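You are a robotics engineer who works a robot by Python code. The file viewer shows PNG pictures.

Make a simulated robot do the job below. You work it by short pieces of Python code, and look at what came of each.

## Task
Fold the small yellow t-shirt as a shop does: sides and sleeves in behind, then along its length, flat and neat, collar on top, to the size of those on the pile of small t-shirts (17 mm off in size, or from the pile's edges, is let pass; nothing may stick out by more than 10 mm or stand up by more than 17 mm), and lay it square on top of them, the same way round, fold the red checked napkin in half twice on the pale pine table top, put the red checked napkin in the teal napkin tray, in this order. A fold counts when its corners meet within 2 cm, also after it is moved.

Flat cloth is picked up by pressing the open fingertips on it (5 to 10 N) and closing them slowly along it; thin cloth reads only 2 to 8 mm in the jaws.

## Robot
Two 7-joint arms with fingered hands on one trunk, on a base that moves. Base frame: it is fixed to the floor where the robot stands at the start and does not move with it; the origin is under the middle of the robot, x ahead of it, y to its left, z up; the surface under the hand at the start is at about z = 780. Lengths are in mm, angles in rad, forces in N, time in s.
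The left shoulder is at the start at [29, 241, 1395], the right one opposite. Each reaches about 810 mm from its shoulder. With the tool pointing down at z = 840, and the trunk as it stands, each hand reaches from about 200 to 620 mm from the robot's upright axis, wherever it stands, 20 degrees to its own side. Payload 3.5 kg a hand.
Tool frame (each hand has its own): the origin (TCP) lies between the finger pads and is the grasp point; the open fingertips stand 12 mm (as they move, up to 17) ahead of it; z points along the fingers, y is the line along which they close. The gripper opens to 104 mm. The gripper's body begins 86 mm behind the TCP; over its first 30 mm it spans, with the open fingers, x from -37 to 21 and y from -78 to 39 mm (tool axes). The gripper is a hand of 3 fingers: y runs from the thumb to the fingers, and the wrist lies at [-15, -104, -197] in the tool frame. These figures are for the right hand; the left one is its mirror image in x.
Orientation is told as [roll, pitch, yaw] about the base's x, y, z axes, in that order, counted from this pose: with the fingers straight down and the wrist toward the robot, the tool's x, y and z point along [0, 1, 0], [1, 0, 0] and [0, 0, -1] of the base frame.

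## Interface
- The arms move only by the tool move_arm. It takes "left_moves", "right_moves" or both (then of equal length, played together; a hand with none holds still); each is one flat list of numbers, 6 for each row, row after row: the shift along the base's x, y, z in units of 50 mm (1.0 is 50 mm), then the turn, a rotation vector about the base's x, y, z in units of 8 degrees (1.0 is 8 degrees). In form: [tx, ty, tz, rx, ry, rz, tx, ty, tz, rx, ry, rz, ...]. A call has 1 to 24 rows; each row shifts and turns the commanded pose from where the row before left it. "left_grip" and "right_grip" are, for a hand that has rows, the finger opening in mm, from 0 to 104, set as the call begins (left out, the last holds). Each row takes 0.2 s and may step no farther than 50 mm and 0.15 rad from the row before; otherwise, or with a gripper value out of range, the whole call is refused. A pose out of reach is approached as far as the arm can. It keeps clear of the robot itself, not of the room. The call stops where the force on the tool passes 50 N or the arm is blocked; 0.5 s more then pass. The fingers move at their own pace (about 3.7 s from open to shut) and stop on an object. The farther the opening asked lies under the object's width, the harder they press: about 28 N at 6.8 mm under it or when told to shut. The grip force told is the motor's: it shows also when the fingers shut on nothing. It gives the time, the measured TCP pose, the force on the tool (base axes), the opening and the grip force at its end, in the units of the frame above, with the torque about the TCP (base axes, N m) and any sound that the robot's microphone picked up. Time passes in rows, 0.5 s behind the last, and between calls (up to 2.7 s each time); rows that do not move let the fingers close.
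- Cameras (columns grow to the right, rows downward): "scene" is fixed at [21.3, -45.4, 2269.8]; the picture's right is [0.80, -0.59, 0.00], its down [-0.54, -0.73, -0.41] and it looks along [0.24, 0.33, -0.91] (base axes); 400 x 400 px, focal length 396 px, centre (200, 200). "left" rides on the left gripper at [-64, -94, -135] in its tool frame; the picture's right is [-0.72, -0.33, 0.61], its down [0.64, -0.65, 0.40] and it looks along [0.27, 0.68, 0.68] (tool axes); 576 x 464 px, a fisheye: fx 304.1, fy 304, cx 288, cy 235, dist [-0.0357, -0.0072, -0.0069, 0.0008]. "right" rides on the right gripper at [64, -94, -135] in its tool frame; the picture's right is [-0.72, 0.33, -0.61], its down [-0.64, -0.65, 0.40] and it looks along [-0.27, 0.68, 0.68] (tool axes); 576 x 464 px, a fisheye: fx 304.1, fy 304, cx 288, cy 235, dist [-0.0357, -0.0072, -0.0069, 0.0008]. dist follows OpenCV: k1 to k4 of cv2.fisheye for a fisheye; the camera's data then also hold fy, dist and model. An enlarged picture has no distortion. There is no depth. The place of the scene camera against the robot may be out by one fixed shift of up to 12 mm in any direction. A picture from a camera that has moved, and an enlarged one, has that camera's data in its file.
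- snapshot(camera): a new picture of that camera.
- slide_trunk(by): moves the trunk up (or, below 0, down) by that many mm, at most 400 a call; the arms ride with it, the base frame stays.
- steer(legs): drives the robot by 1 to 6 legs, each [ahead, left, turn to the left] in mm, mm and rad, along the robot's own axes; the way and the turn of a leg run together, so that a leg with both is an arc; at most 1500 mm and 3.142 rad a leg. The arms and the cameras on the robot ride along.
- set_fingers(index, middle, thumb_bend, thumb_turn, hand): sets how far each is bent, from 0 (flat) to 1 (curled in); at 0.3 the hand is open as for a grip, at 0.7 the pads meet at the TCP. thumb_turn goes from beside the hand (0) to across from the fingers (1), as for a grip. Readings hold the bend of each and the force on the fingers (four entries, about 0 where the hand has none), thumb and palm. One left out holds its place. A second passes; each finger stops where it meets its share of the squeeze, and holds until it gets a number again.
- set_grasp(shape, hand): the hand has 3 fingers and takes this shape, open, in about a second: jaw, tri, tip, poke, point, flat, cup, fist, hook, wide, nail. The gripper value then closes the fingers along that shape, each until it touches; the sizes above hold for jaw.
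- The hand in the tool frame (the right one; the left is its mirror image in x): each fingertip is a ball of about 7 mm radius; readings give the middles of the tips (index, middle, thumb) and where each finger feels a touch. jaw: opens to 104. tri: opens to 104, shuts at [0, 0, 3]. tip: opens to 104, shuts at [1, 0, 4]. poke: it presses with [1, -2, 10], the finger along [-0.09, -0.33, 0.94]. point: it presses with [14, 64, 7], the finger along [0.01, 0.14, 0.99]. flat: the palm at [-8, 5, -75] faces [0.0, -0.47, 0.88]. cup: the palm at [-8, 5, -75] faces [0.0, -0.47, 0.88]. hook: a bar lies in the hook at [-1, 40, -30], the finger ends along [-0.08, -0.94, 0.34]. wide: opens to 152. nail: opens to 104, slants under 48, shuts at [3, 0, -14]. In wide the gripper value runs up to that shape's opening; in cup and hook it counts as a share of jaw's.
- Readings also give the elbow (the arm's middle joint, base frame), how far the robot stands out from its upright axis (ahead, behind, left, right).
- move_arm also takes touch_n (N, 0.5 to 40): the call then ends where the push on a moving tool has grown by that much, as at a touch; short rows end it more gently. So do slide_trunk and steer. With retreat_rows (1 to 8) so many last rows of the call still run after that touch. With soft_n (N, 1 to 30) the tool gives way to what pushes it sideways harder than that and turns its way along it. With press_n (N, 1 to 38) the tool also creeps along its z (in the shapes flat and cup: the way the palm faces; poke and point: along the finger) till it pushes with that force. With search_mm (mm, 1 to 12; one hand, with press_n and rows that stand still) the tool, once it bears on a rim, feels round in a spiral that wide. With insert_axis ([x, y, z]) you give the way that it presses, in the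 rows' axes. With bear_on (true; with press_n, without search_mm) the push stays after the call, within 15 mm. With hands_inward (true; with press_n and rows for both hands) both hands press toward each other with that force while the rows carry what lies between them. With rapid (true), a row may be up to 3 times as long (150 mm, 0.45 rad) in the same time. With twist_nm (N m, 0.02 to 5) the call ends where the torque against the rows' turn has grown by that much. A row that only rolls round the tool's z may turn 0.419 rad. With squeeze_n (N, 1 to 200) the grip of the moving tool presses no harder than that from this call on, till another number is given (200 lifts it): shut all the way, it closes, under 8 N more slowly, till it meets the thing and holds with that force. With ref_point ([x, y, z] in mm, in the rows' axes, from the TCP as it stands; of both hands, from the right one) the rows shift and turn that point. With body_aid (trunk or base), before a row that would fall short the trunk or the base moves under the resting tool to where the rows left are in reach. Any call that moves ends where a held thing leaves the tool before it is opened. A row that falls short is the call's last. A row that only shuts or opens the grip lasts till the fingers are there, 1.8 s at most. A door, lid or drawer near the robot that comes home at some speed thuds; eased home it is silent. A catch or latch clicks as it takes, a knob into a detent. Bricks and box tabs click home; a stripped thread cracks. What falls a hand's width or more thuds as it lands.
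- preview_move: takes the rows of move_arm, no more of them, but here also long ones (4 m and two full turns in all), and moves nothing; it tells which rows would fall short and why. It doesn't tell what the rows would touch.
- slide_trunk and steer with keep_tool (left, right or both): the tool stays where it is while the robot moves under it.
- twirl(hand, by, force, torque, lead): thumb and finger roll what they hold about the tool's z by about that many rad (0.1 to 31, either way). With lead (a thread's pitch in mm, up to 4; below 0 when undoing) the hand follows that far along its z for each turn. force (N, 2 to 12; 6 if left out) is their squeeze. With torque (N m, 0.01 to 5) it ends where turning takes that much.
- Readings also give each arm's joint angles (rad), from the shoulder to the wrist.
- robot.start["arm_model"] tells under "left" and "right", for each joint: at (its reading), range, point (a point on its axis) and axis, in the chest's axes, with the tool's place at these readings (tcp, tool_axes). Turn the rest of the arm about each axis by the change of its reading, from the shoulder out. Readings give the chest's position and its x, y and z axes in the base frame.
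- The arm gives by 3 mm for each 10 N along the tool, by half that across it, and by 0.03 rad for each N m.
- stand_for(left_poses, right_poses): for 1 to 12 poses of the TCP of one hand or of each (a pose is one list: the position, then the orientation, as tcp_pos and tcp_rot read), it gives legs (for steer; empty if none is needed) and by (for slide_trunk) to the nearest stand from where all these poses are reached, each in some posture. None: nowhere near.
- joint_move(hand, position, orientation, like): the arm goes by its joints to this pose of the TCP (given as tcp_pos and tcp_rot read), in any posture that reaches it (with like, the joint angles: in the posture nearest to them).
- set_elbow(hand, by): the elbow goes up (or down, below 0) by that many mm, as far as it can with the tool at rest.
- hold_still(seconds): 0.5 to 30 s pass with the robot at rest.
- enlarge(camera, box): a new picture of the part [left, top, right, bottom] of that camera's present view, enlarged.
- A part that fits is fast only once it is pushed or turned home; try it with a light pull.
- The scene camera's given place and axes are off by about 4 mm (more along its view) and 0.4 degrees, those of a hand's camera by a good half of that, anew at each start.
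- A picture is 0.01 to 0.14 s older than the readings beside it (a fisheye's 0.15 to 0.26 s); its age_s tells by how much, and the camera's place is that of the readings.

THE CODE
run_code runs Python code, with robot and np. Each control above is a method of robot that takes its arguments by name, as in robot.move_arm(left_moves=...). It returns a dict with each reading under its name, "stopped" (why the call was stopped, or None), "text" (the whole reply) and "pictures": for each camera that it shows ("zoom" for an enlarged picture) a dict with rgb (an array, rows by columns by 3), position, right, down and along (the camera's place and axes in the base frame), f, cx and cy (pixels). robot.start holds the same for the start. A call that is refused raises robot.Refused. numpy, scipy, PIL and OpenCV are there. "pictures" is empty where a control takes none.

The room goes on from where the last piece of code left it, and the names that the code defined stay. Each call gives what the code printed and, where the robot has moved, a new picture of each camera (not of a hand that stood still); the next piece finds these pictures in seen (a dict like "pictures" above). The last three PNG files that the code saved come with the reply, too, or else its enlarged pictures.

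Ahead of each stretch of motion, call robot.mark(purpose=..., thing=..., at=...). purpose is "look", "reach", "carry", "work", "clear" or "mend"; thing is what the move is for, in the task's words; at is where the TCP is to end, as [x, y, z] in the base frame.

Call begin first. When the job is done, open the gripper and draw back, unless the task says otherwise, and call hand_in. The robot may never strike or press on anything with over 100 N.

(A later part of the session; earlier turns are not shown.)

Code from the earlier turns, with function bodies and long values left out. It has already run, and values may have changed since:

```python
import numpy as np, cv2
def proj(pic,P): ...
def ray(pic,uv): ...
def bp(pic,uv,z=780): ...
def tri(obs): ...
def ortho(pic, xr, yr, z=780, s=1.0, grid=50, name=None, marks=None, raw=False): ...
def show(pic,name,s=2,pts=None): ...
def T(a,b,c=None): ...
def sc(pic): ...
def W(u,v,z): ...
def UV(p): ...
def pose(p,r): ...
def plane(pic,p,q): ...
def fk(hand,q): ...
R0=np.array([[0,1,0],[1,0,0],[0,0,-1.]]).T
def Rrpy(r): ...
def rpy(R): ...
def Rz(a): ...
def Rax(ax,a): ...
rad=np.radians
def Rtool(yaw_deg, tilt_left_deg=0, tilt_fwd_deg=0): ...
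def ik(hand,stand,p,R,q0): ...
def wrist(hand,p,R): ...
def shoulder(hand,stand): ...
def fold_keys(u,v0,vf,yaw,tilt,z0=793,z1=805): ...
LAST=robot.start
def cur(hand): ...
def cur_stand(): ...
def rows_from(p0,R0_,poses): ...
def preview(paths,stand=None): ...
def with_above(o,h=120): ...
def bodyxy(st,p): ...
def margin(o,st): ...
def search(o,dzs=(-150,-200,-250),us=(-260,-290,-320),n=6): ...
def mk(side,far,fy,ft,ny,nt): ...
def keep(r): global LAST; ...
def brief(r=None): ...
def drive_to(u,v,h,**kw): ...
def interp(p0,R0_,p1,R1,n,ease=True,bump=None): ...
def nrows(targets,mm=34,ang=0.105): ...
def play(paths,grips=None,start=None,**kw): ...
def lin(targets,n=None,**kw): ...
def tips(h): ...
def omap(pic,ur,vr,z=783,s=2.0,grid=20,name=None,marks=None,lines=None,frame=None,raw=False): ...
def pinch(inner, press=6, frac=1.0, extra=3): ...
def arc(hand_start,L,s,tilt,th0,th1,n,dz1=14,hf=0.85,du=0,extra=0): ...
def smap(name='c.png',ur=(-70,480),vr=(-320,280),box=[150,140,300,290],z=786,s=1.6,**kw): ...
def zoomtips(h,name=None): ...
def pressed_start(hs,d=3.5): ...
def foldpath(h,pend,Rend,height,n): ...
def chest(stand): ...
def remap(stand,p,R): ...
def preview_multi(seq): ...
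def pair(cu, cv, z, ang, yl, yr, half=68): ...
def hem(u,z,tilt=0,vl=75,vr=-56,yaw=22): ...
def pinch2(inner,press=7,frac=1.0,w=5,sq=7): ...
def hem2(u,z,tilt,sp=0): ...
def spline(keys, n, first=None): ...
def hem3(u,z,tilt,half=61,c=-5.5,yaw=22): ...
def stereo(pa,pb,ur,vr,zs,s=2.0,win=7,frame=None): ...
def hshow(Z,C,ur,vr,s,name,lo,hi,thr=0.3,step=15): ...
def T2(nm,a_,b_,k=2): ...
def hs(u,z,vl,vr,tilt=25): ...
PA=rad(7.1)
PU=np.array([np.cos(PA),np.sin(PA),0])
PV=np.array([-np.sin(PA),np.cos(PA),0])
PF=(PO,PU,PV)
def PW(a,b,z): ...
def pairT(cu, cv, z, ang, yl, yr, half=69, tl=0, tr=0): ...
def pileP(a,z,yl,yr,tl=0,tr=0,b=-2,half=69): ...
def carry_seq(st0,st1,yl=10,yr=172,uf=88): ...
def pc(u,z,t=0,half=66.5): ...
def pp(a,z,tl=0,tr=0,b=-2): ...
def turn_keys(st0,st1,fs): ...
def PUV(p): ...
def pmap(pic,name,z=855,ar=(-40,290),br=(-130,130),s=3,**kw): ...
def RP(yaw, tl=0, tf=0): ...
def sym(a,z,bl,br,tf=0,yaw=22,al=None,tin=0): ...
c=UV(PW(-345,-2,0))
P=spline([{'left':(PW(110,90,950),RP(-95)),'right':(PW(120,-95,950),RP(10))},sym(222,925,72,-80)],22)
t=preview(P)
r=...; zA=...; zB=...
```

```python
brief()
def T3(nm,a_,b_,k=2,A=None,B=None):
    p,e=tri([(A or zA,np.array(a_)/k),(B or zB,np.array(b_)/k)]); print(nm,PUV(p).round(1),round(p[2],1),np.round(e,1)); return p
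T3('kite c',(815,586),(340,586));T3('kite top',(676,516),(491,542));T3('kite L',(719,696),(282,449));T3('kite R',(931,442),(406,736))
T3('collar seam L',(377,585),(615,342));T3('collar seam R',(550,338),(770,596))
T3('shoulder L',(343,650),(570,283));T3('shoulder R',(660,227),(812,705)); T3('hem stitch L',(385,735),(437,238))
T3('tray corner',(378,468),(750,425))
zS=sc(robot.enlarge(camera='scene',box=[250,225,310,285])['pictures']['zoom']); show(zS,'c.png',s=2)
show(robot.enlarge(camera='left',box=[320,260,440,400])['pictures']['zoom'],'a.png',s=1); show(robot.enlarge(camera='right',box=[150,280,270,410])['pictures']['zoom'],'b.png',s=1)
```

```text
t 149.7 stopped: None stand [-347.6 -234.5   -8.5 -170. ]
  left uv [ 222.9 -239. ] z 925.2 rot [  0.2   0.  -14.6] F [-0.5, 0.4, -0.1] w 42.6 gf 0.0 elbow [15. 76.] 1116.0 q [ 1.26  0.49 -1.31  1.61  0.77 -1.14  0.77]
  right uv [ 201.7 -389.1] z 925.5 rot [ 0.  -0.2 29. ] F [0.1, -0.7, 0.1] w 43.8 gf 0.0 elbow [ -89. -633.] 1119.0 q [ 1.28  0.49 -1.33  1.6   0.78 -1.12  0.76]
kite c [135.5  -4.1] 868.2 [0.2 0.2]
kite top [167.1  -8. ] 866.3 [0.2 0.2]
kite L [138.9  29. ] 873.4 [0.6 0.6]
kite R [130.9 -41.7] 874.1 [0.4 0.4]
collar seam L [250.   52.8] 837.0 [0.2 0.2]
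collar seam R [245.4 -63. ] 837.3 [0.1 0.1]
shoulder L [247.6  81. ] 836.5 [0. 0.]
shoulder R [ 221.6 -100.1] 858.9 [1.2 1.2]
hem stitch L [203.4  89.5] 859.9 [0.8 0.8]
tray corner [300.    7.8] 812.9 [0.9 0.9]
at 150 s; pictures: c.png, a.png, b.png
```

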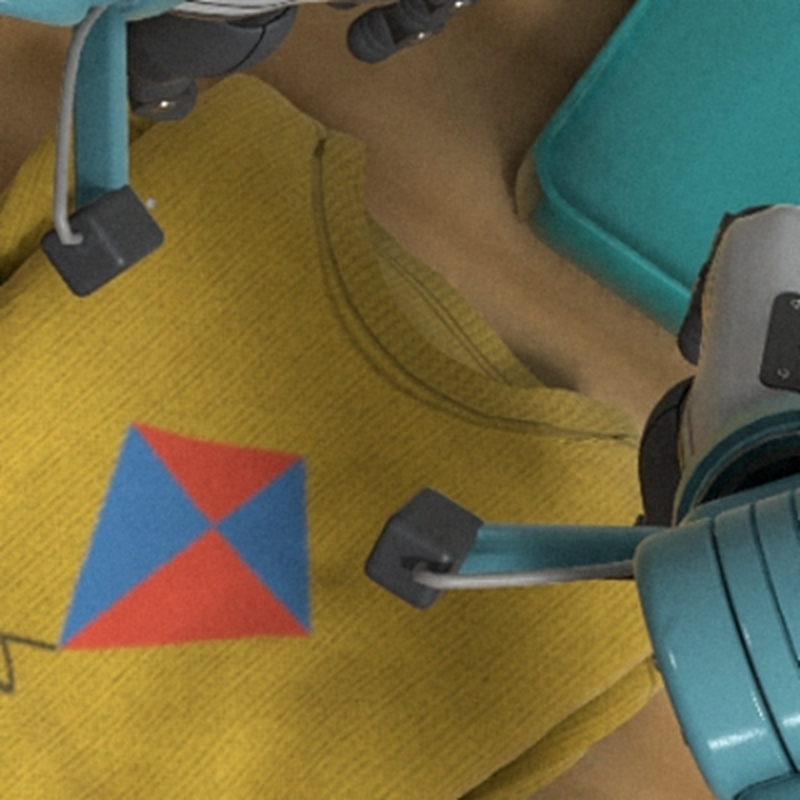

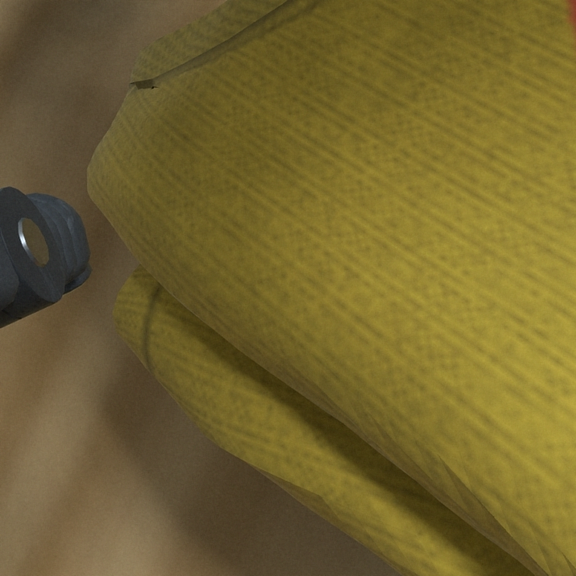

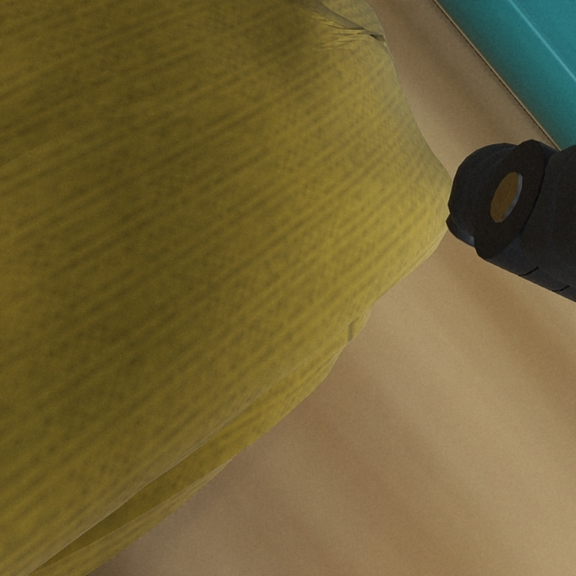

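```python
def pstand(a,dz=None,b=-2,h=-8): c=UV(PW(a,b,0)); return (c[0],c[1],h,cur_stand()[3] if dz is None else dz)
def sh(a,z,tf,bl=68,br=-83,da=6,yaw=18): return sym(a-da,z,bl,br,tf,yaw,al=a)
for a1 in (-345,-315,-295):
  for a2 in (-400,-440):
    s1=pstand(a1); s2=pstand(a2)
    seq=[(s1,sh(250,880,30)),(s1,sh(246,845,35)),(s1,sh(233,860,35)),(s1,sh(200,950,10)),(s2,sh(200+a2-a1,950,10)),(s2,sh(35,900,-25)),(s2,sh(15,875,-35))]
    print(a1,a2,preview_multi(seq)[:450])
```

```text
-345 -400 left hand would fall short: row 2, 3 (row 2: the arm is stretched; short by 35.0 mm and 0.087 rad; another posture of the arm reaches the last pose; with body_aid the robot looks for a place from which the rows are in reach)
right hand would fall short: row 2 (row 2: the arm is stretched; short by 22.0 mm and 0.052 rad; another posture of the arm reaches the last pose; with body_aid the robot looks for a place from which the rows are in reach)
-345 -440 left hand would fall short: row 2, 3 (row 2: the arm is stretched; short by 35.0 mm and 0.087 rad; another posture of the arm reaches the last pose; with body_aid the robot looks for a place from which the rows are in reach)
right hand would fall short: row 2 (row 2: the arm is stretched; short by 22.0 mm and 0.052 rad; another posture of the arm reaches the last pose; with body_aid the robot looks for a place from which the rows are in reach)
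-315 -400 every row is in reach
-315 -440 every row is in reach
-295 -400 every row is in reach
-295 -440 every row is in reach
at 150 s; pictures: scene
```

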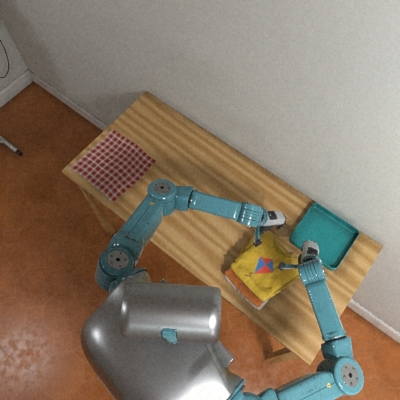

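```python
p,R=cur('right')
for nm,a_,b_ in [('DIP',(408,171),(925,462)),('PIP',(350,113),(982,405)),('thumb IP',(738,12),(850,697))]:
    q,e=tri([(zA,np.array(a_)/2),(zB,np.array(b_)/2)]); print(nm,(R.T@(q-p)).round(1),np.round(e,1))
print(LAST['right_fingertips'])
for k in [sh(250,845,30),sh(246,845,35),sh(246,848,25)]:
    for h in ('left','right'):
        p,R=k[h]; s=-1 if h=='left' else 1
        print(h,[(PUV(p+R@np.array(t)*1).round(),(p+R@np.array(t))[2].round()) for t in [(s*6,29,4),(s*-11,29,4),(0,-30,2.5),(0,44,-5),(0,57,-25)]])
omap(zB,(250,420),(-200,40),z=813,s=3,grid=10,name='c.png',frame=PF)
```

```text
DIP [ 13.7  36.7 -11.8] [1.1 1.1]
PIP [ 16.8  40.2 -37.7] [1.2 1.2]
thumb IP [ 10.8 -39.2 -22.8] [0.9 0.9]
[[5.7, 28.8, 4.6], [-10.9, 28.9, 4.4], [-0.1, -29.0, 2.5]]
left [(array([270.,  53.]), np.float64(829.0)), (array([275.,  70.]), np.float64(826.0)), (array([224.,  77.]), np.float64(857.0)), (array([289.,  54.]), np.float64(828.0)), (array([309.,  50.]), np.float64(840.0))]
right [(array([264., -68.]), np.float64(829.0)), (array([269., -85.]), np.float64(826.0)), (array([218., -92.]), np.float64(857.0)), (array([283., -69.]), np.float64(828.0)), (array([303., -65.]), np.float64(840.0))]
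left [(array([265.,  53.]), np.float64(827.0)), (array([269.,  70.]), np.float64(824.0)), (array([221.,  77.]), np.float64(859.0)), (array([283.,  54.]), np.float64(825.0)), (array([305.,  50.]), np.float64(834.0))]
right [(array([259., -68.]), np.float64(827.0)), (array([263., -85.]), np.float64(824.0)), (array([215., -92.]), np.float64(859.0)), (array([277., -69.]), np.float64(825.0)), (array([299., -65.]), np.float64(834.0))]
left [(array([268.,  53.]), np.float64(834.0)), (array([272.,  70.]), np.float64(831.0)), (array([219.,  77.]), np.float64(858.0)), (array([286.,  54.]), np.float64(835.0)), (array([306.,  50.]), np.float64(848.0))]
right [(array([262., -68.]), np.float64(834.0)), (array([266., -85.]), np.float64(831.0)), (array([213., -92.]), np.float64(858.0)), (array([280., -69.]), np.float64(835.0)), (array([300., -65.]), np.float64(848.0))]
at 150 s; pictures: c.png
```

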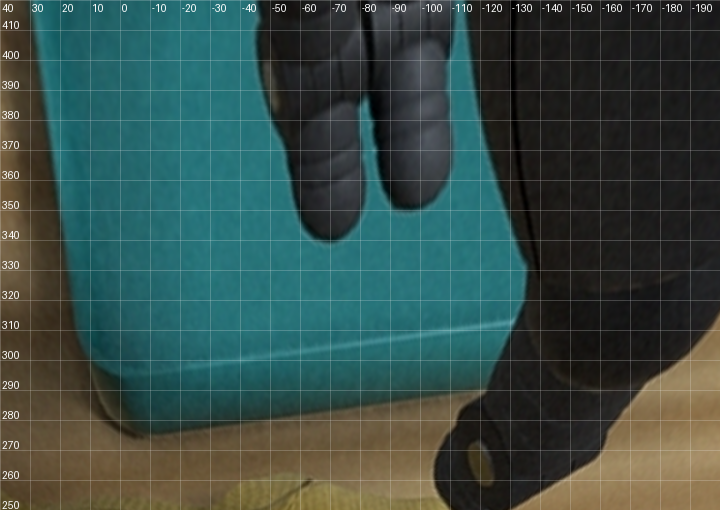

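```python
r=drive_to(*pstand(-298)[:3]); brief()
def sh(a,z,tf,bl=66,br=-80,da=8,yaw=18): return sym(a-da,z,bl,br,tf,yaw,al=a)
P=spline([sh(258,880,34),sh(251,843,42),sh(238,843,42),sh(234,849,42)],14); t=preview(P); print(t)
if 'every row' in t and not r['stopped']:
    r=play(P,grips={'left':50,'right':50}); brief()
    for h in ('left','right'): print(h,[(PUV(t).round(),t[2].round()) for t in tips(h)])
    zA=robot.enlarge(camera='left',box=[230,60,480,400])['pictures']['zoom']; zB=robot.enlarge(camera='right',box=[96,60,346,400])['pictures']['zoom']
    show(zA,'a.png'); show(zB,'b.png')
```

```text
t 151.0 stopped: None stand [-304.8 -240.4   -8.2 -170. ]
  left uv [ 267.6 -240. ] z 925.4 rot [  0.2   0.  -14.3] F [-0.2, -0.2, -0.1] w 42.6 gf 0.2 elbow [59. 74.] 1116.0 q [ 1.26  0.49 -1.31  1.61  0.77 -1.14  0.77]
  right uv [ 247.7 -390.4] z 925.5 rot [ 0.  -0.2 29.4] F [0.5, -0.3, -0.5] w 43.9 gf 0.0 elbow [ -40. -636.] 1119.0 q [ 1.28  0.49 -1.33  1.6   0.78 -1.12  0.76]
left hand would fall short: row 12 (row 12: the arm is stretched; short by 8.0 mm and 0.035 rad; another posture of the arm reaches the last pose; with body_aid the robot looks for a place from which the rows are in reach)
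at 151 s; pictures: scene, right, left
```

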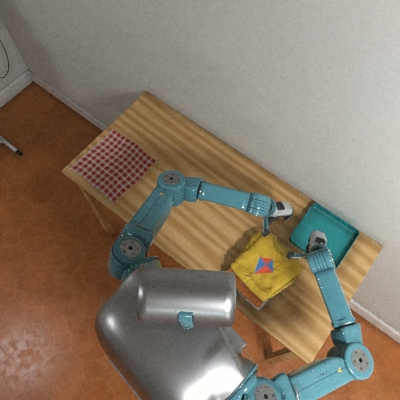

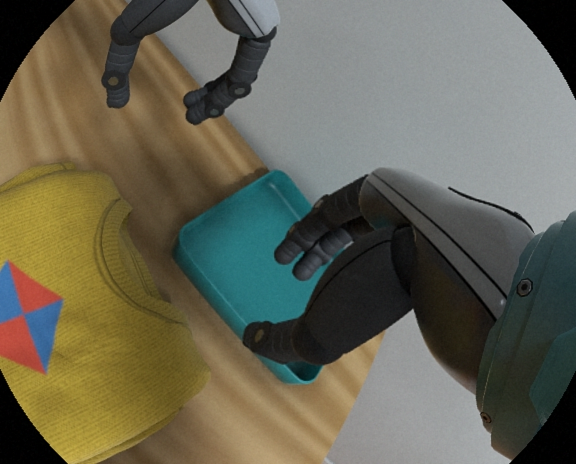

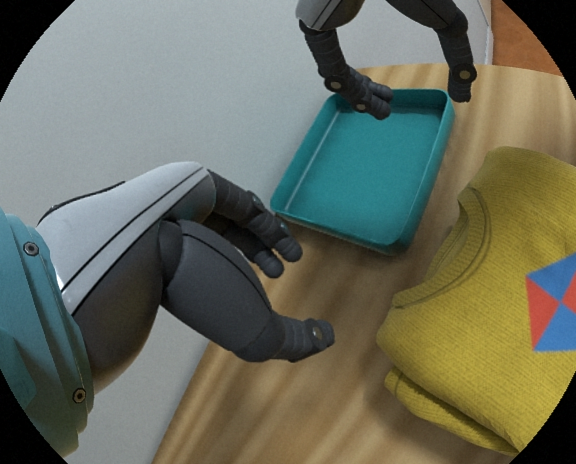

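```python
r=keep(robot.slide_trunk(by=-35)); brief()
zA=robot.enlarge(camera='left',box=[330,100,560,440])['pictures']['zoom']; zB=robot.enlarge(camera='right',box=[16,110,246,440])['pictures']['zoom']
show(zA,'a.png'); show(zB,'b.png')
```

```text
t 152.1 stopped: None stand [-304.6 -240.3   -8.2 -205. ]
  left uv [ 268.5 -239.9] z 890.7 rot [  0.3   0.  -14.3] F [0.1, 0.0, -0.3] w 42.6 gf 0.1 elbow [37. 49.] 1011.0 q [ 0.99  0.38 -0.9   1.66  0.56 -1.36  0.54]
  right uv [ 248.1 -390.6] z 890.5 rot [ 0.  -0.2 29.4] F [0.4, -0.2, -0.3] w 43.9 gf 0.0 elbow [ -55. -607.] 1013.0 q [ 1.    0.38 -0.91  1.65  0.58 -1.34  0.53]
at 152 s; pictures: scene, right, left, a.png, b.png
```

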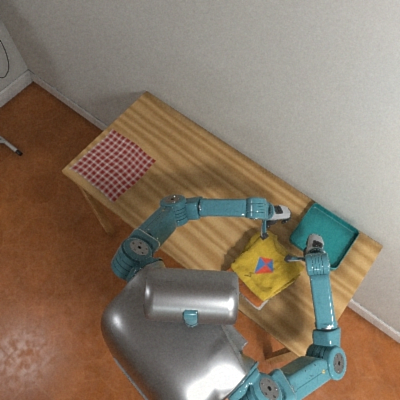

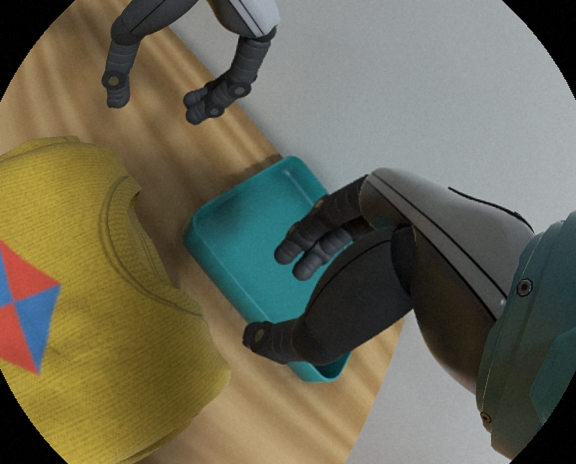

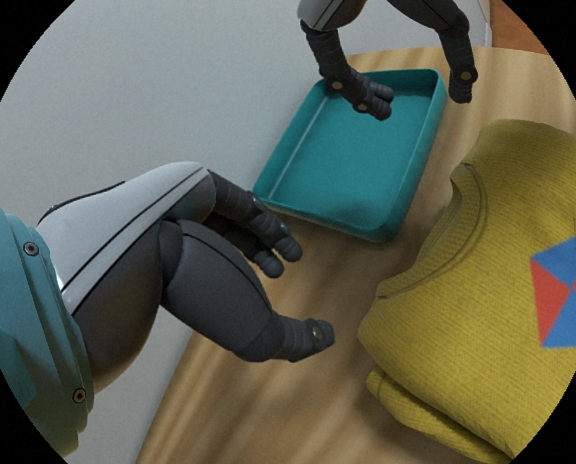

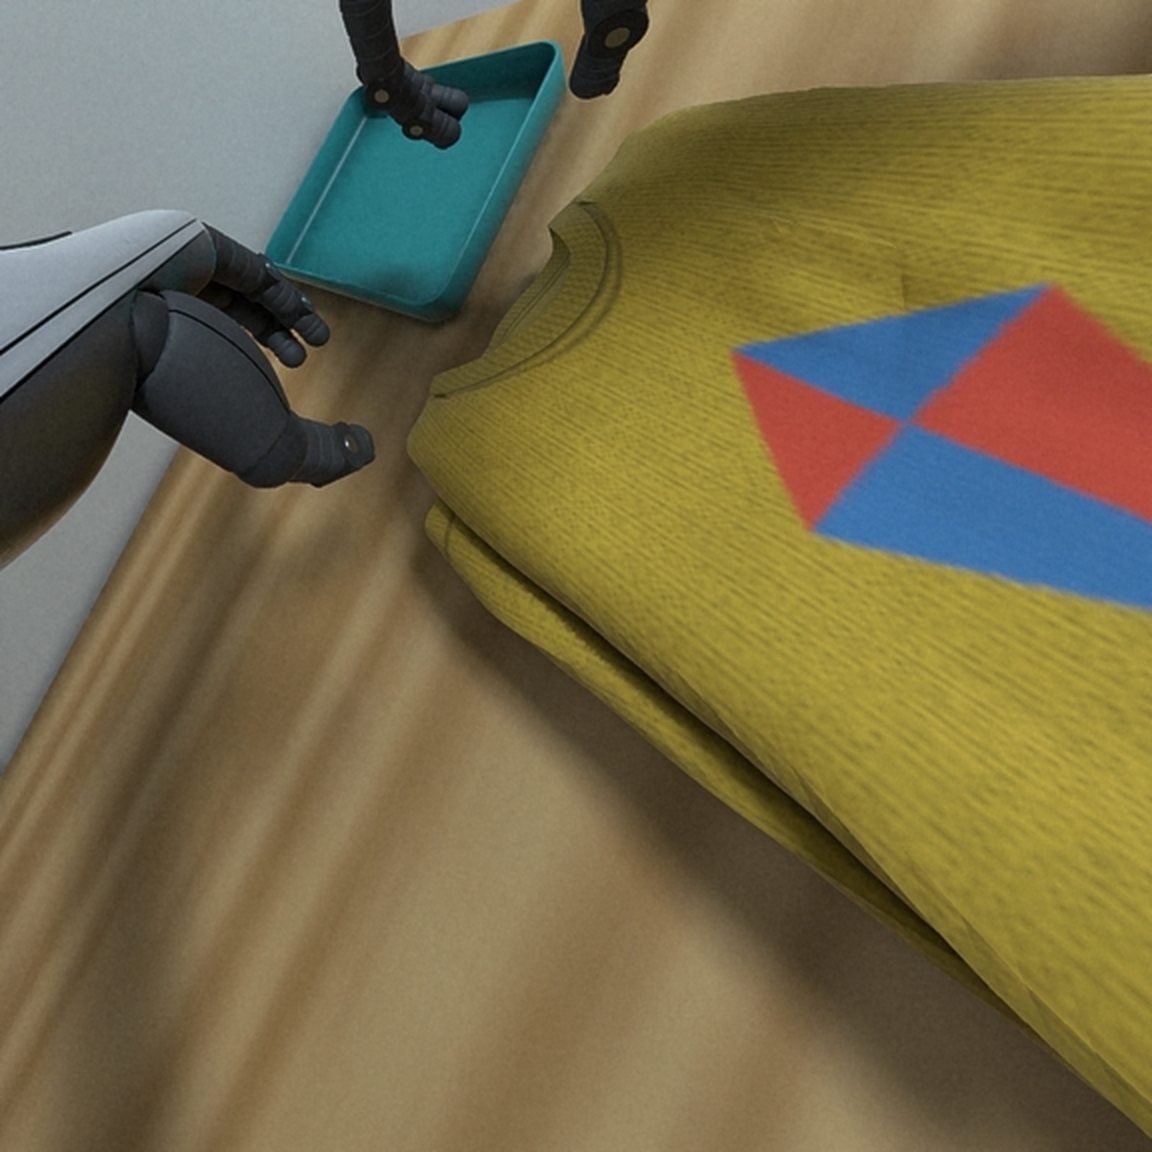

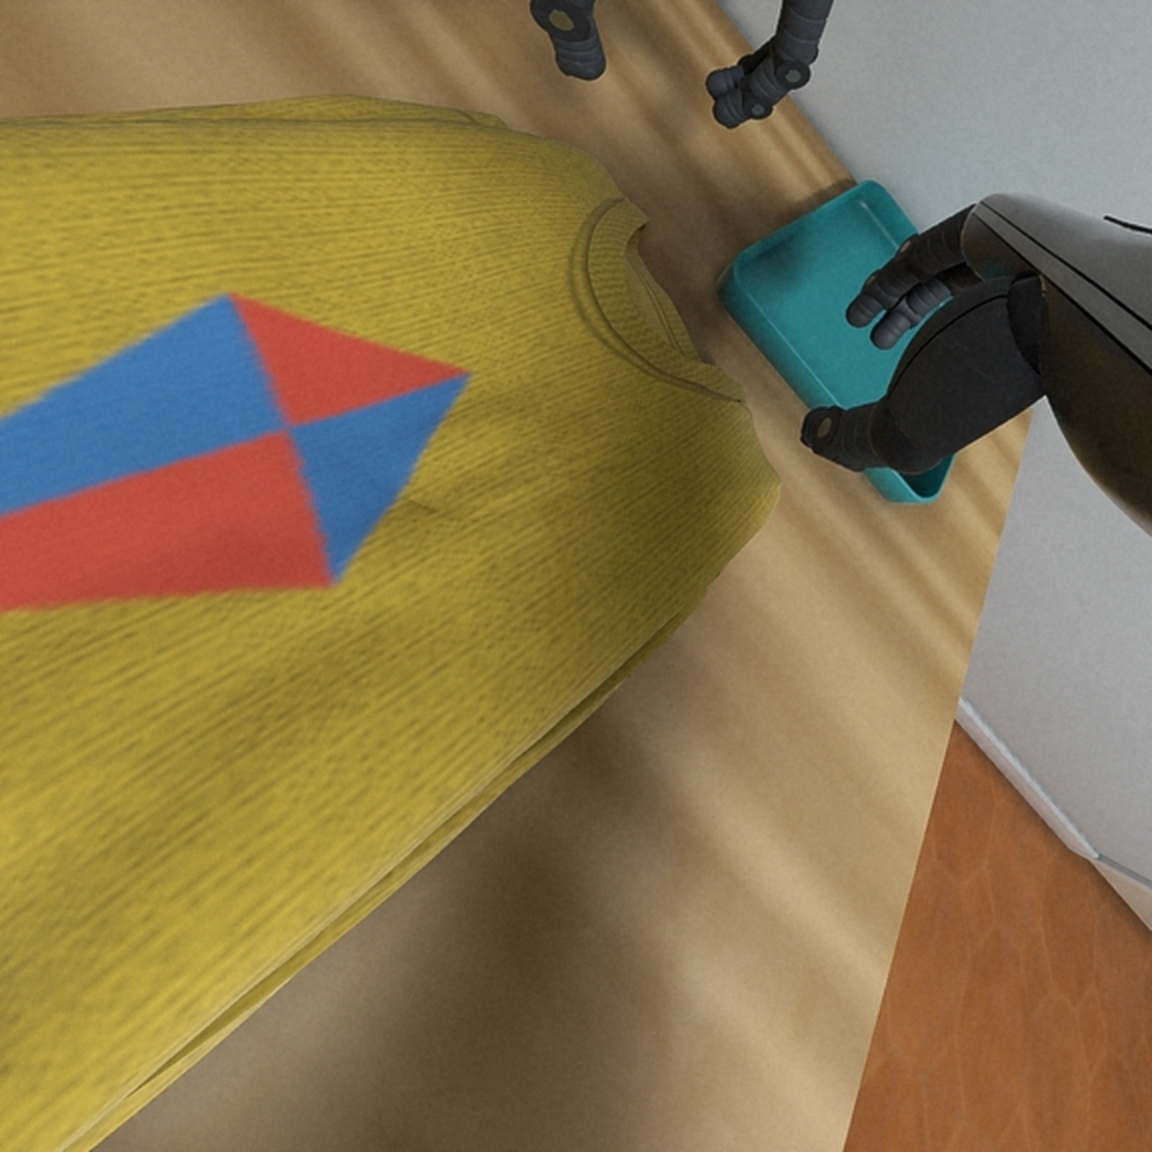

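```python
P=spline([sh(262,872,30),sh(253,841,42)],9); t=preview(P); print(t)
if 'every row' in t:
    r=play(P,grips={'left':50,'right':50}); brief()
    for h in ('left','right'): print(h,[(PUV(t).round(),t[2].round()) for t in tips(h)])
    zA=robot.enlarge(camera='left',box=[230,60,480,400])['pictures']['zoom']; zB=robot.enlarge(camera='right',box=[96,60,346,400])['pictures']['zoom']
    show(zA,'a.png'); show(zB,'b.png')
```

```text
every row is in reach
t 154.4 stopped: None stand [-304.6 -240.3   -8.2 -205. ]
  left uv [ 252.1 -249.5] z 840.7 rot [-15.7  39.3 -16.5] F [-0.3, -1.0, 0.9] w 48.2 gf 0.1 elbow [ 73. -82.] 1085.0 q [ 1.3  -0.04 -0.83  0.5   0.95 -1.55  0.16]
  right uv [ 225.  -392.6] z 841.5 rot [15.9 39.5 31. ] F [2.9, 0.4, -0.4] w 49.0 gf 0.1 elbow [   8. -512.] 1071.0 q [ 1.25  0.03 -0.85  0.65  0.97 -1.59  0.2 ]
left [(array([271.,  50.]), np.float64(820.0)), (array([275.,  66.]), np.float64(815.0)), (array([227.,  75.]), np.float64(858.0))]
right [(array([265., -64.]), np.float64(819.0)), (array([268., -80.]), np.float64(816.0)), (array([221., -90.]), np.float64(859.0))]
at 155 s; pictures: scene, right, left, a.png, b.png
```

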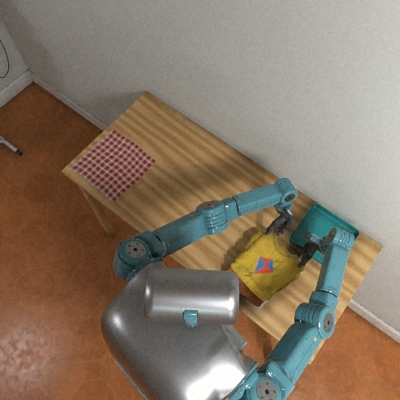

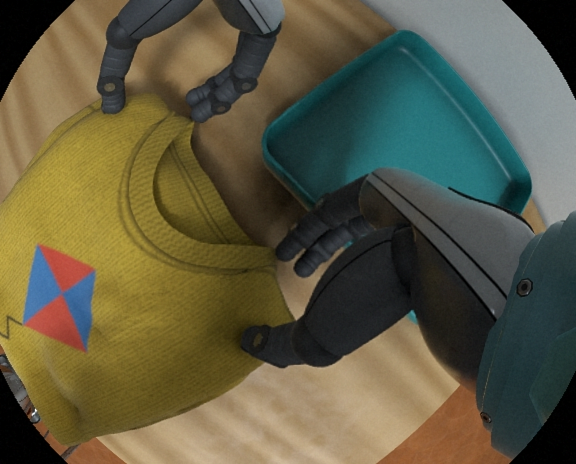

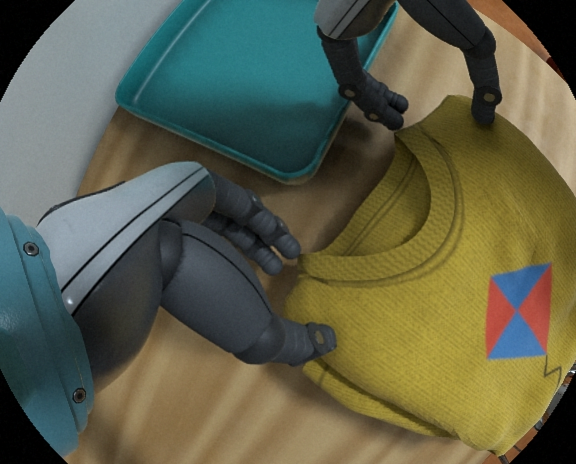

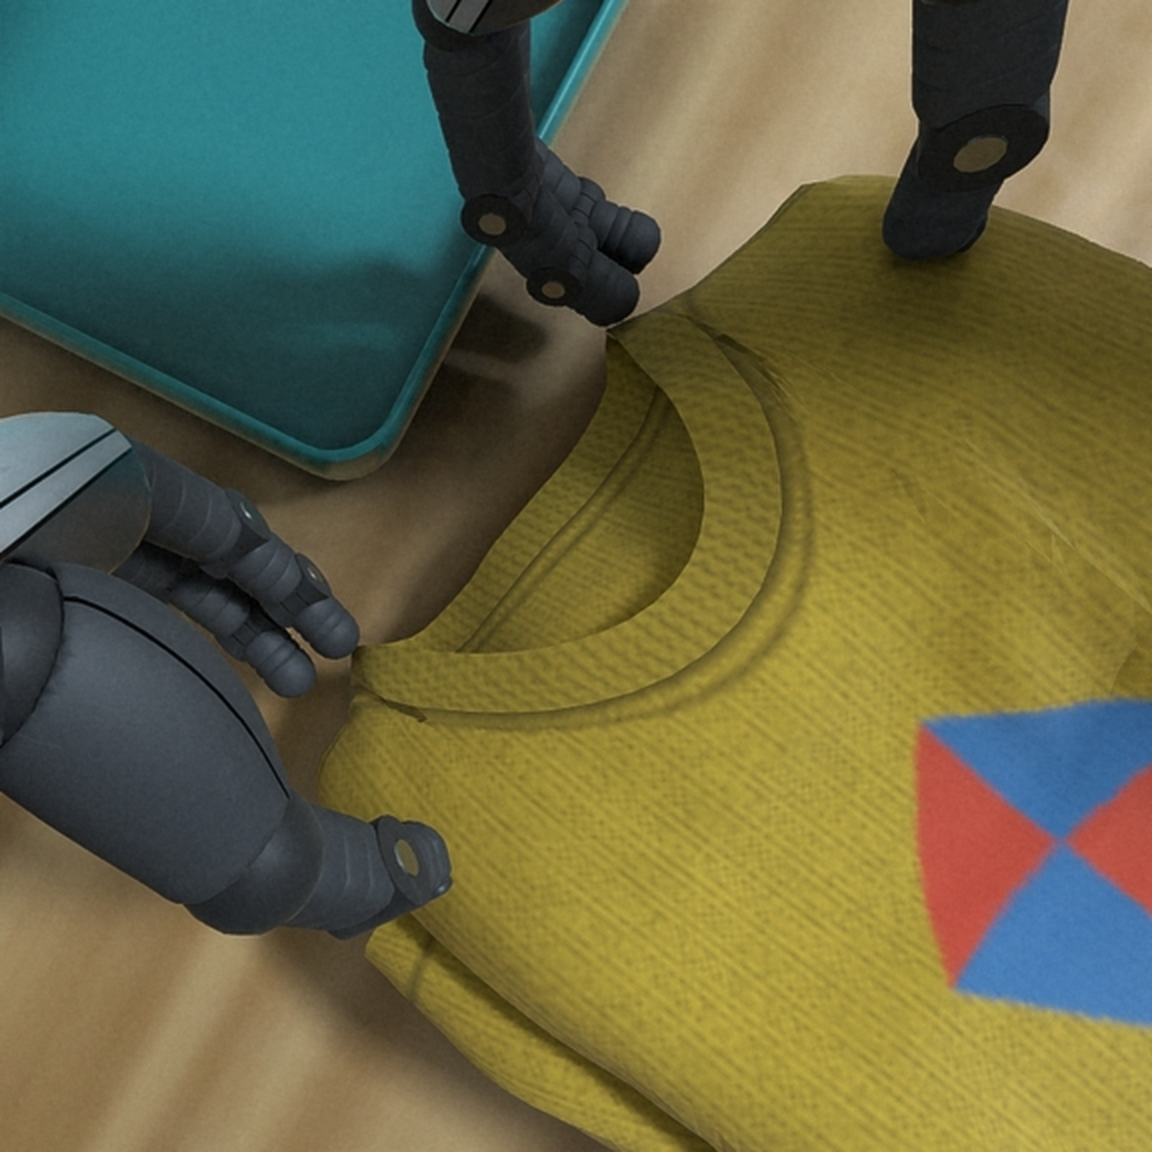

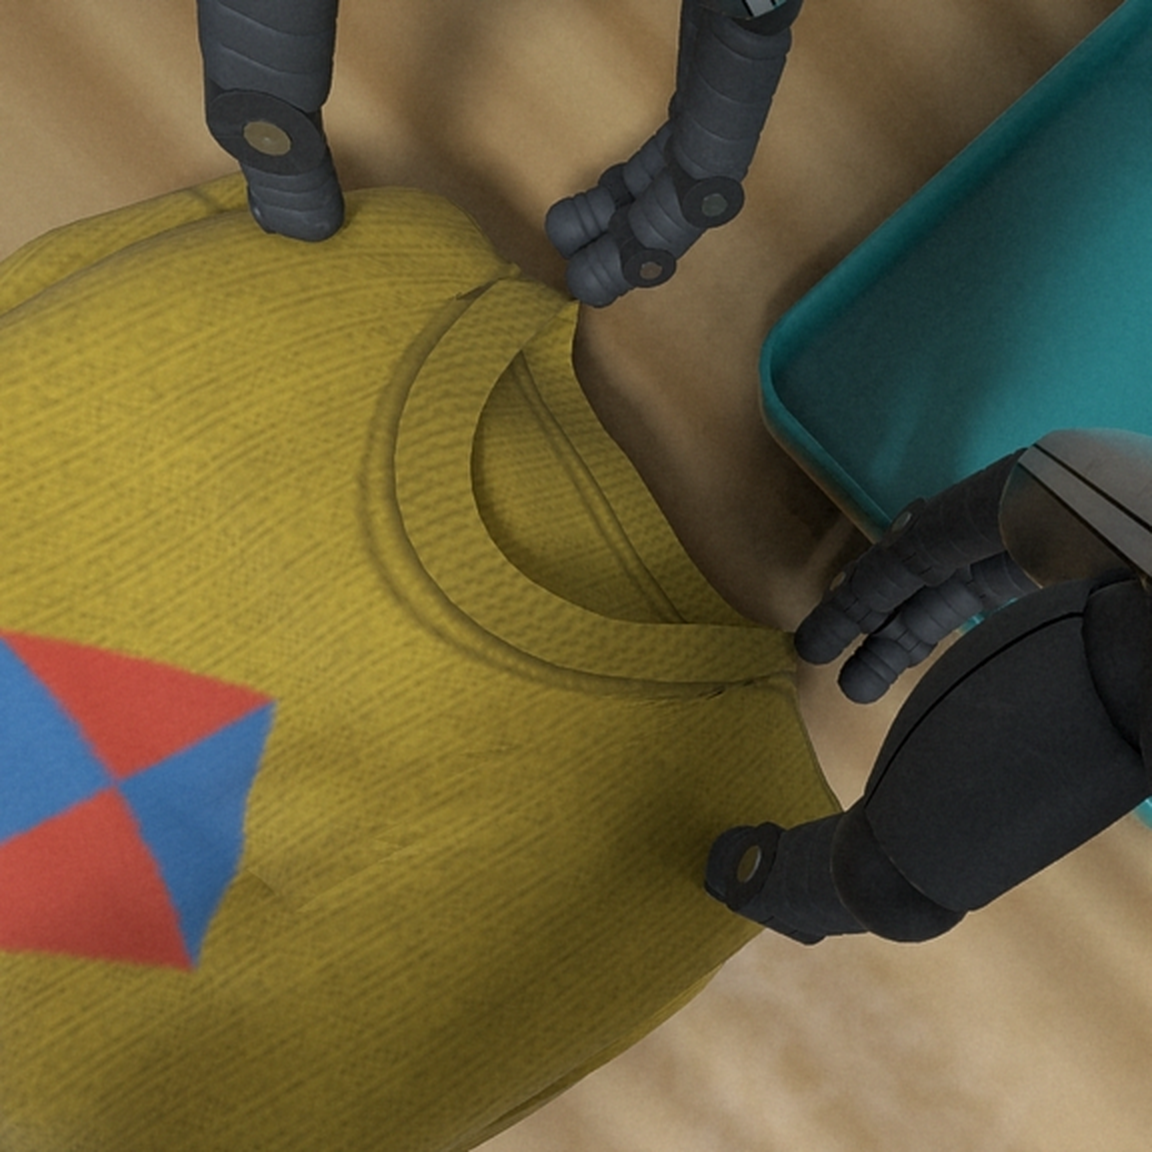

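```python
T3('tip L',(355,650),(578,300));T3('seam L',(352,695),(517,266));T3('tip R',(607,332),(795,635));T3('seam R',(690,293),(792,672));T3('sh L',(318,785),(445,195));T3('sh R',(803,186),(838,815))
T3('hem L',(367,952),(243,172));T3('stitch L',(415,1000),(190,192))
```

```text
tip L [266.   49.1] 812.5 [0.3 0.3]
seam L [258.6  58.1] 825.6 [0.5 0.5]
tip R [260.8 -59.5] 815.9 [0.2 0.2]
seam R [252.5 -64.4] 843.1 [1.6 1.6]
sh L [253.3  82.1] 826.2 [0.7 0.7]
sh R [243.7 -98.9] 841.2 [0.8 0.8]
hem L [219.  106.2] 833.2 [0.1 0.1]
stitch L [205.6 106.7] 836.1 [1.6 1.6]
at 155 s; pictures: none, as the robot has not moved
```

```python
def sh(a,z,tf,bl=70,br=-84,da=8,yaw=18): return sym(a-da,z,bl,br,tf,yaw,al=a)
P=spline([sh(252,836,42),sh(238,837,42),sh(232,846,42)],7); t=preview(P); print(t)
if 'every row' in t:
    r=play(P,grips={'left':56,'right':56})
    P=lin(sh(233,859,40),n=9,ease=False)
    r=play(P,grips={'left':5,'right':5},squeeze_n=9)
    r=keep(robot.move_arm(left_moves=[0]*12,right_moves=[0]*12,left_grip=0,right_grip=0,squeeze_n=9)); brief()
    print(LAST['left_fingertips'],LAST['right_fingertips'])
    zA=robot.enlarge(camera='left',box=[230,60,480,400])['pictures']['zoom']; zB=robot.enlarge(camera='right',box=[96,60,346,400])['pictures']['zoom']
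    show(zA,'a.png'); show(zB,'b.png')
```

```text
every row is in reach
t 159.9 stopped: None stand [-304.5 -240.4   -8.2 -204.6]
  left uv [ 233.4 -242.6] z 858.8 rot [-14.8  37.8 -16.4] F [-0.5, -1.4, 0.1] w 2.0 gf 8.4 elbow [ 72. -35.] 1063.0 q [ 1.23  0.12 -0.93  0.9   1.05 -1.62  0.35]
  right uv [ 204.  -393.7] z 859.5 rot [15.  37.4 30.6] F [2.8, 0.7, -0.4] w 1.9 gf 8.9 elbow [ -10. -548.] 1047.0 q [ 1.16  0.16 -0.83  1.01  0.97 -1.69  0.35]
[[-5.9, 7.3, 4.1], [10.8, 4.2, 3.6], [-1.1, -10.5, 3.4]] [[5.3, 5.3, 4.6], [-10.9, 4.1, 4.0], [0.8, -10.2, 1.9]]
at 160 s; pictures: scene, right, left, a.png, b.png
```

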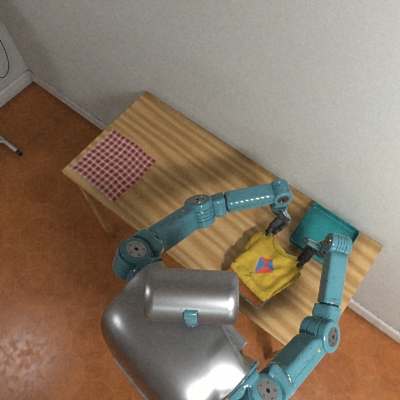

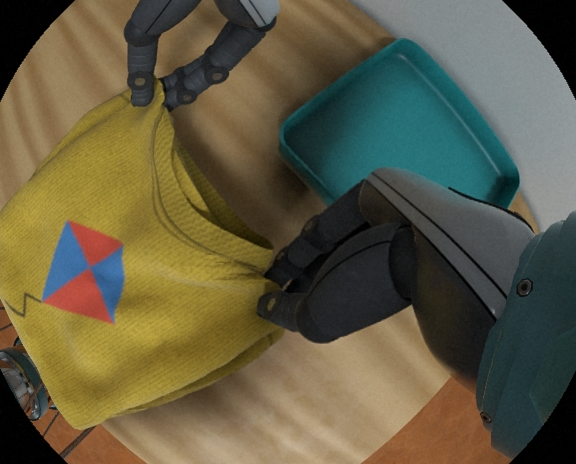

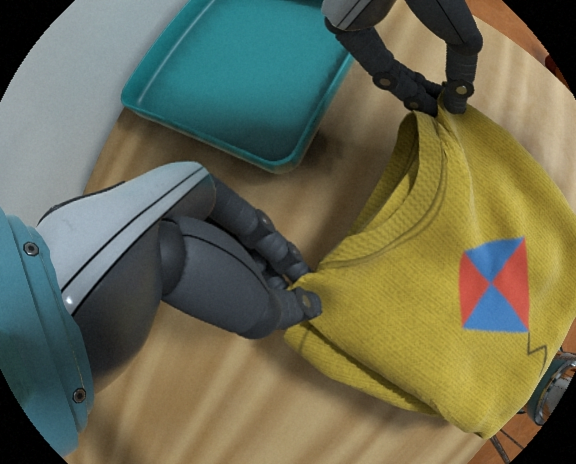

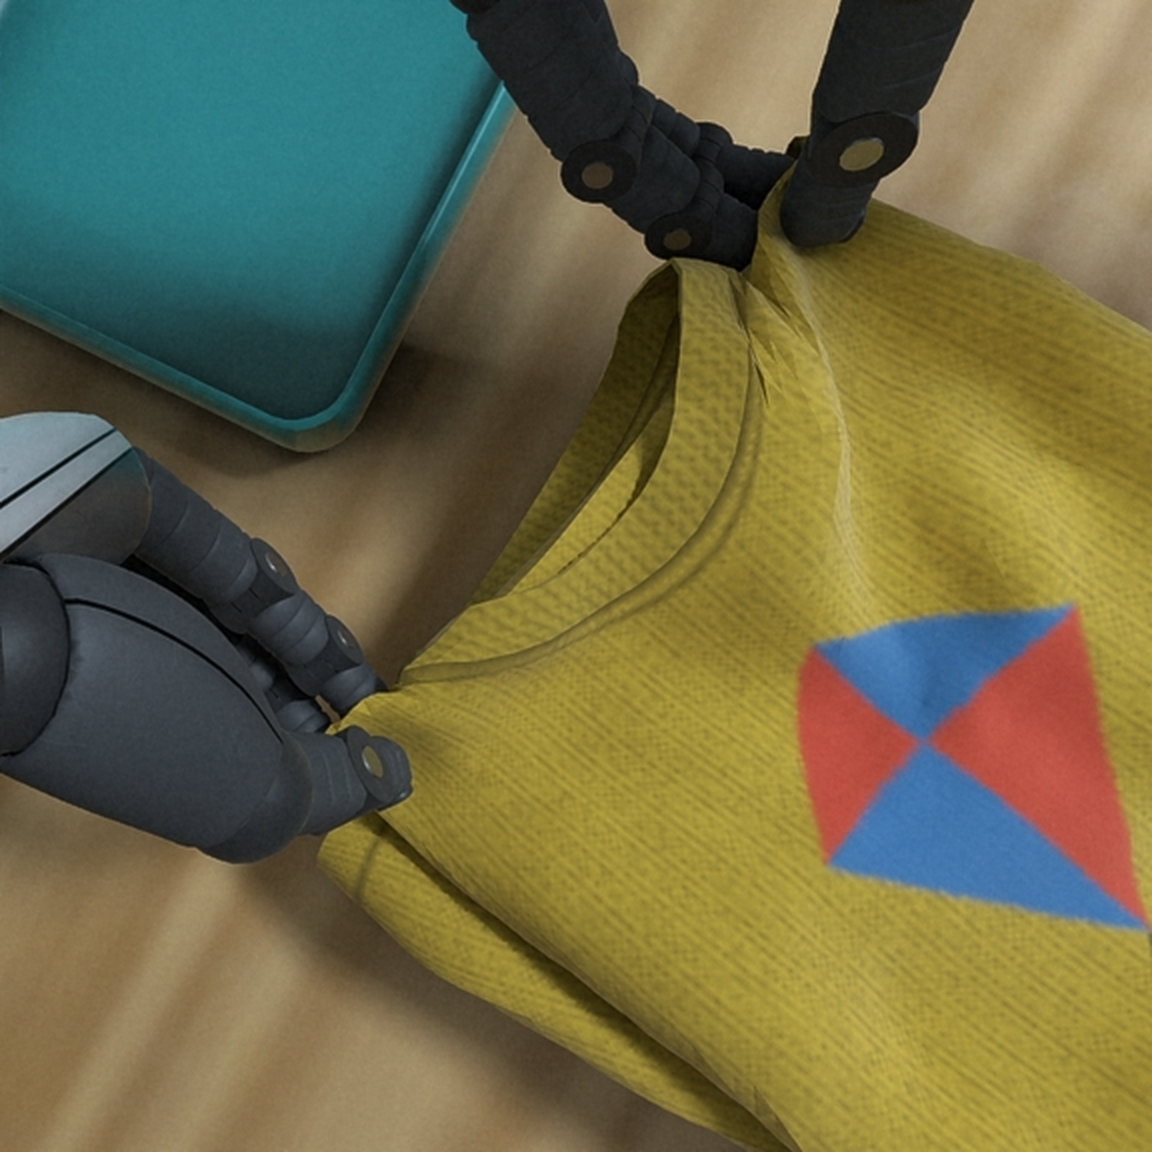

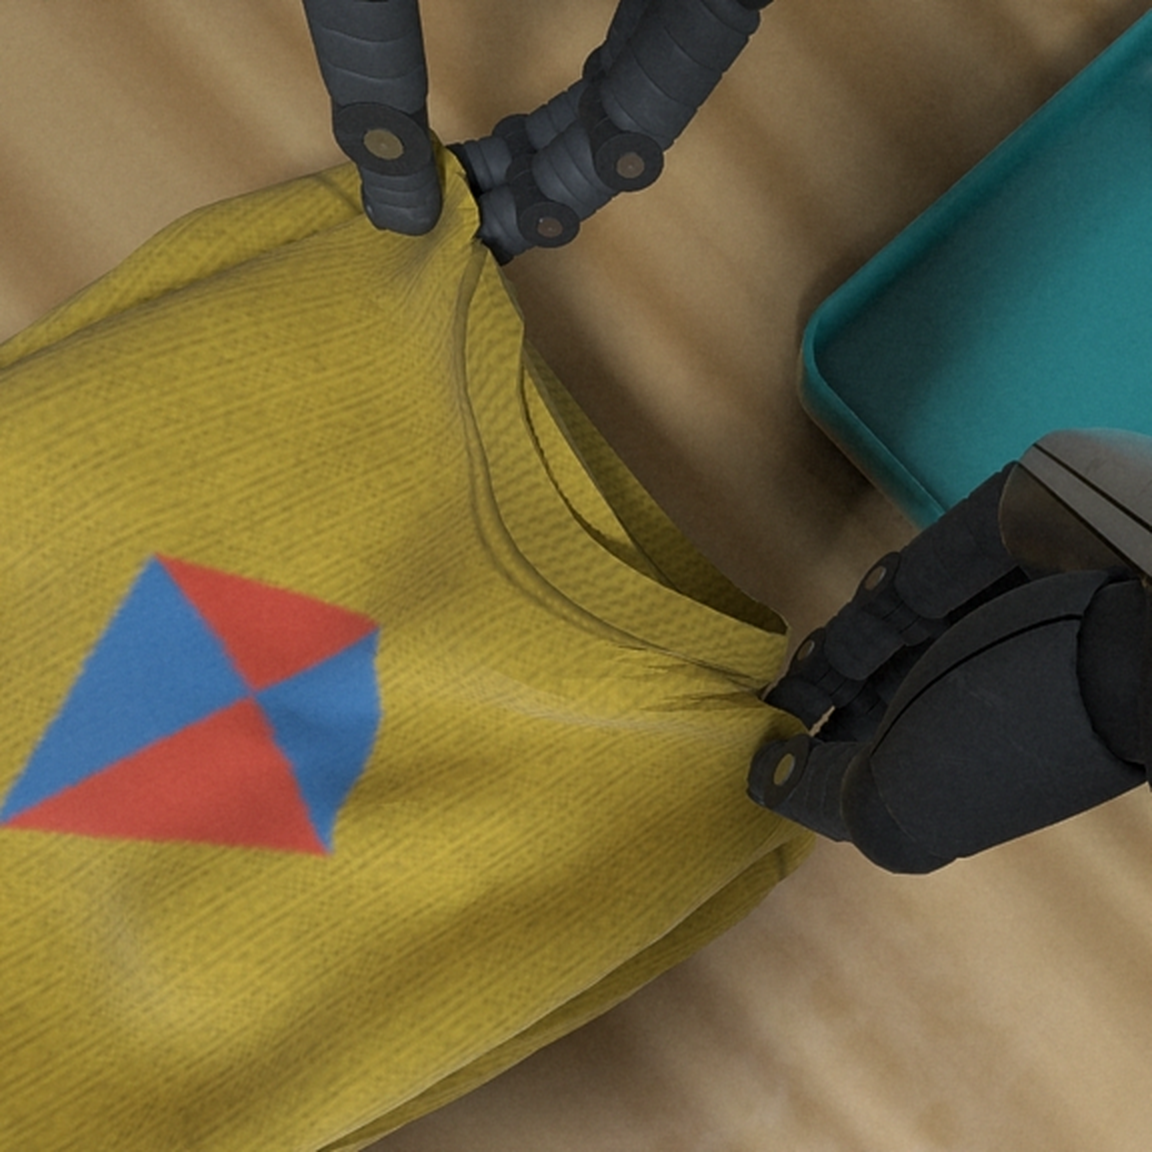

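```python
import inspect
print(cur_stand())
brief()
```

```text
(np.float64(-304.53147077677335), np.float64(-240.36743395588184), np.float64(-8.167210678917039), -204.5999999999999)
t 159.9 stopped: None stand [-304.5 -240.4   -8.2 -204.6]
  left uv [ 233.4 -242.6] z 858.8 rot [-14.8  37.8 -16.4] F [-0.5, -1.4, 0.1] w 2.0 gf 8.4 elbow [ 72. -35.] 1063.0 q [ 1.23  0.12 -0.93  0.9   1.05 -1.62  0.35]
  right uv [ 204.  -393.7] z 859.5 rot [15.  37.4 30.6] F [2.8, 0.7, -0.4] w 1.9 gf 8.9 elbow [ -10. -548.] 1047.0 q [ 1.16  0.16 -0.83  1.01  0.97 -1.69  0.35]
at 160 s; pictures: none, as the robot has not moved
```

```python
sp=robot.snapshot(camera='scene')['pictures']['scene']
z=robot.enlarge(camera='scene',box=[215,220,315,320])['pictures']['zoom']
show(z,'s.png',s=1)
L=robot.snapshot(camera='left')['pictures']['left']; Rr=robot.snapshot(camera='right')['pictures']['right']
show(L,'l.png'); show(Rr,'r.png')
```

```text
at 160 s; pictures: s.png, l.png, r.png
```

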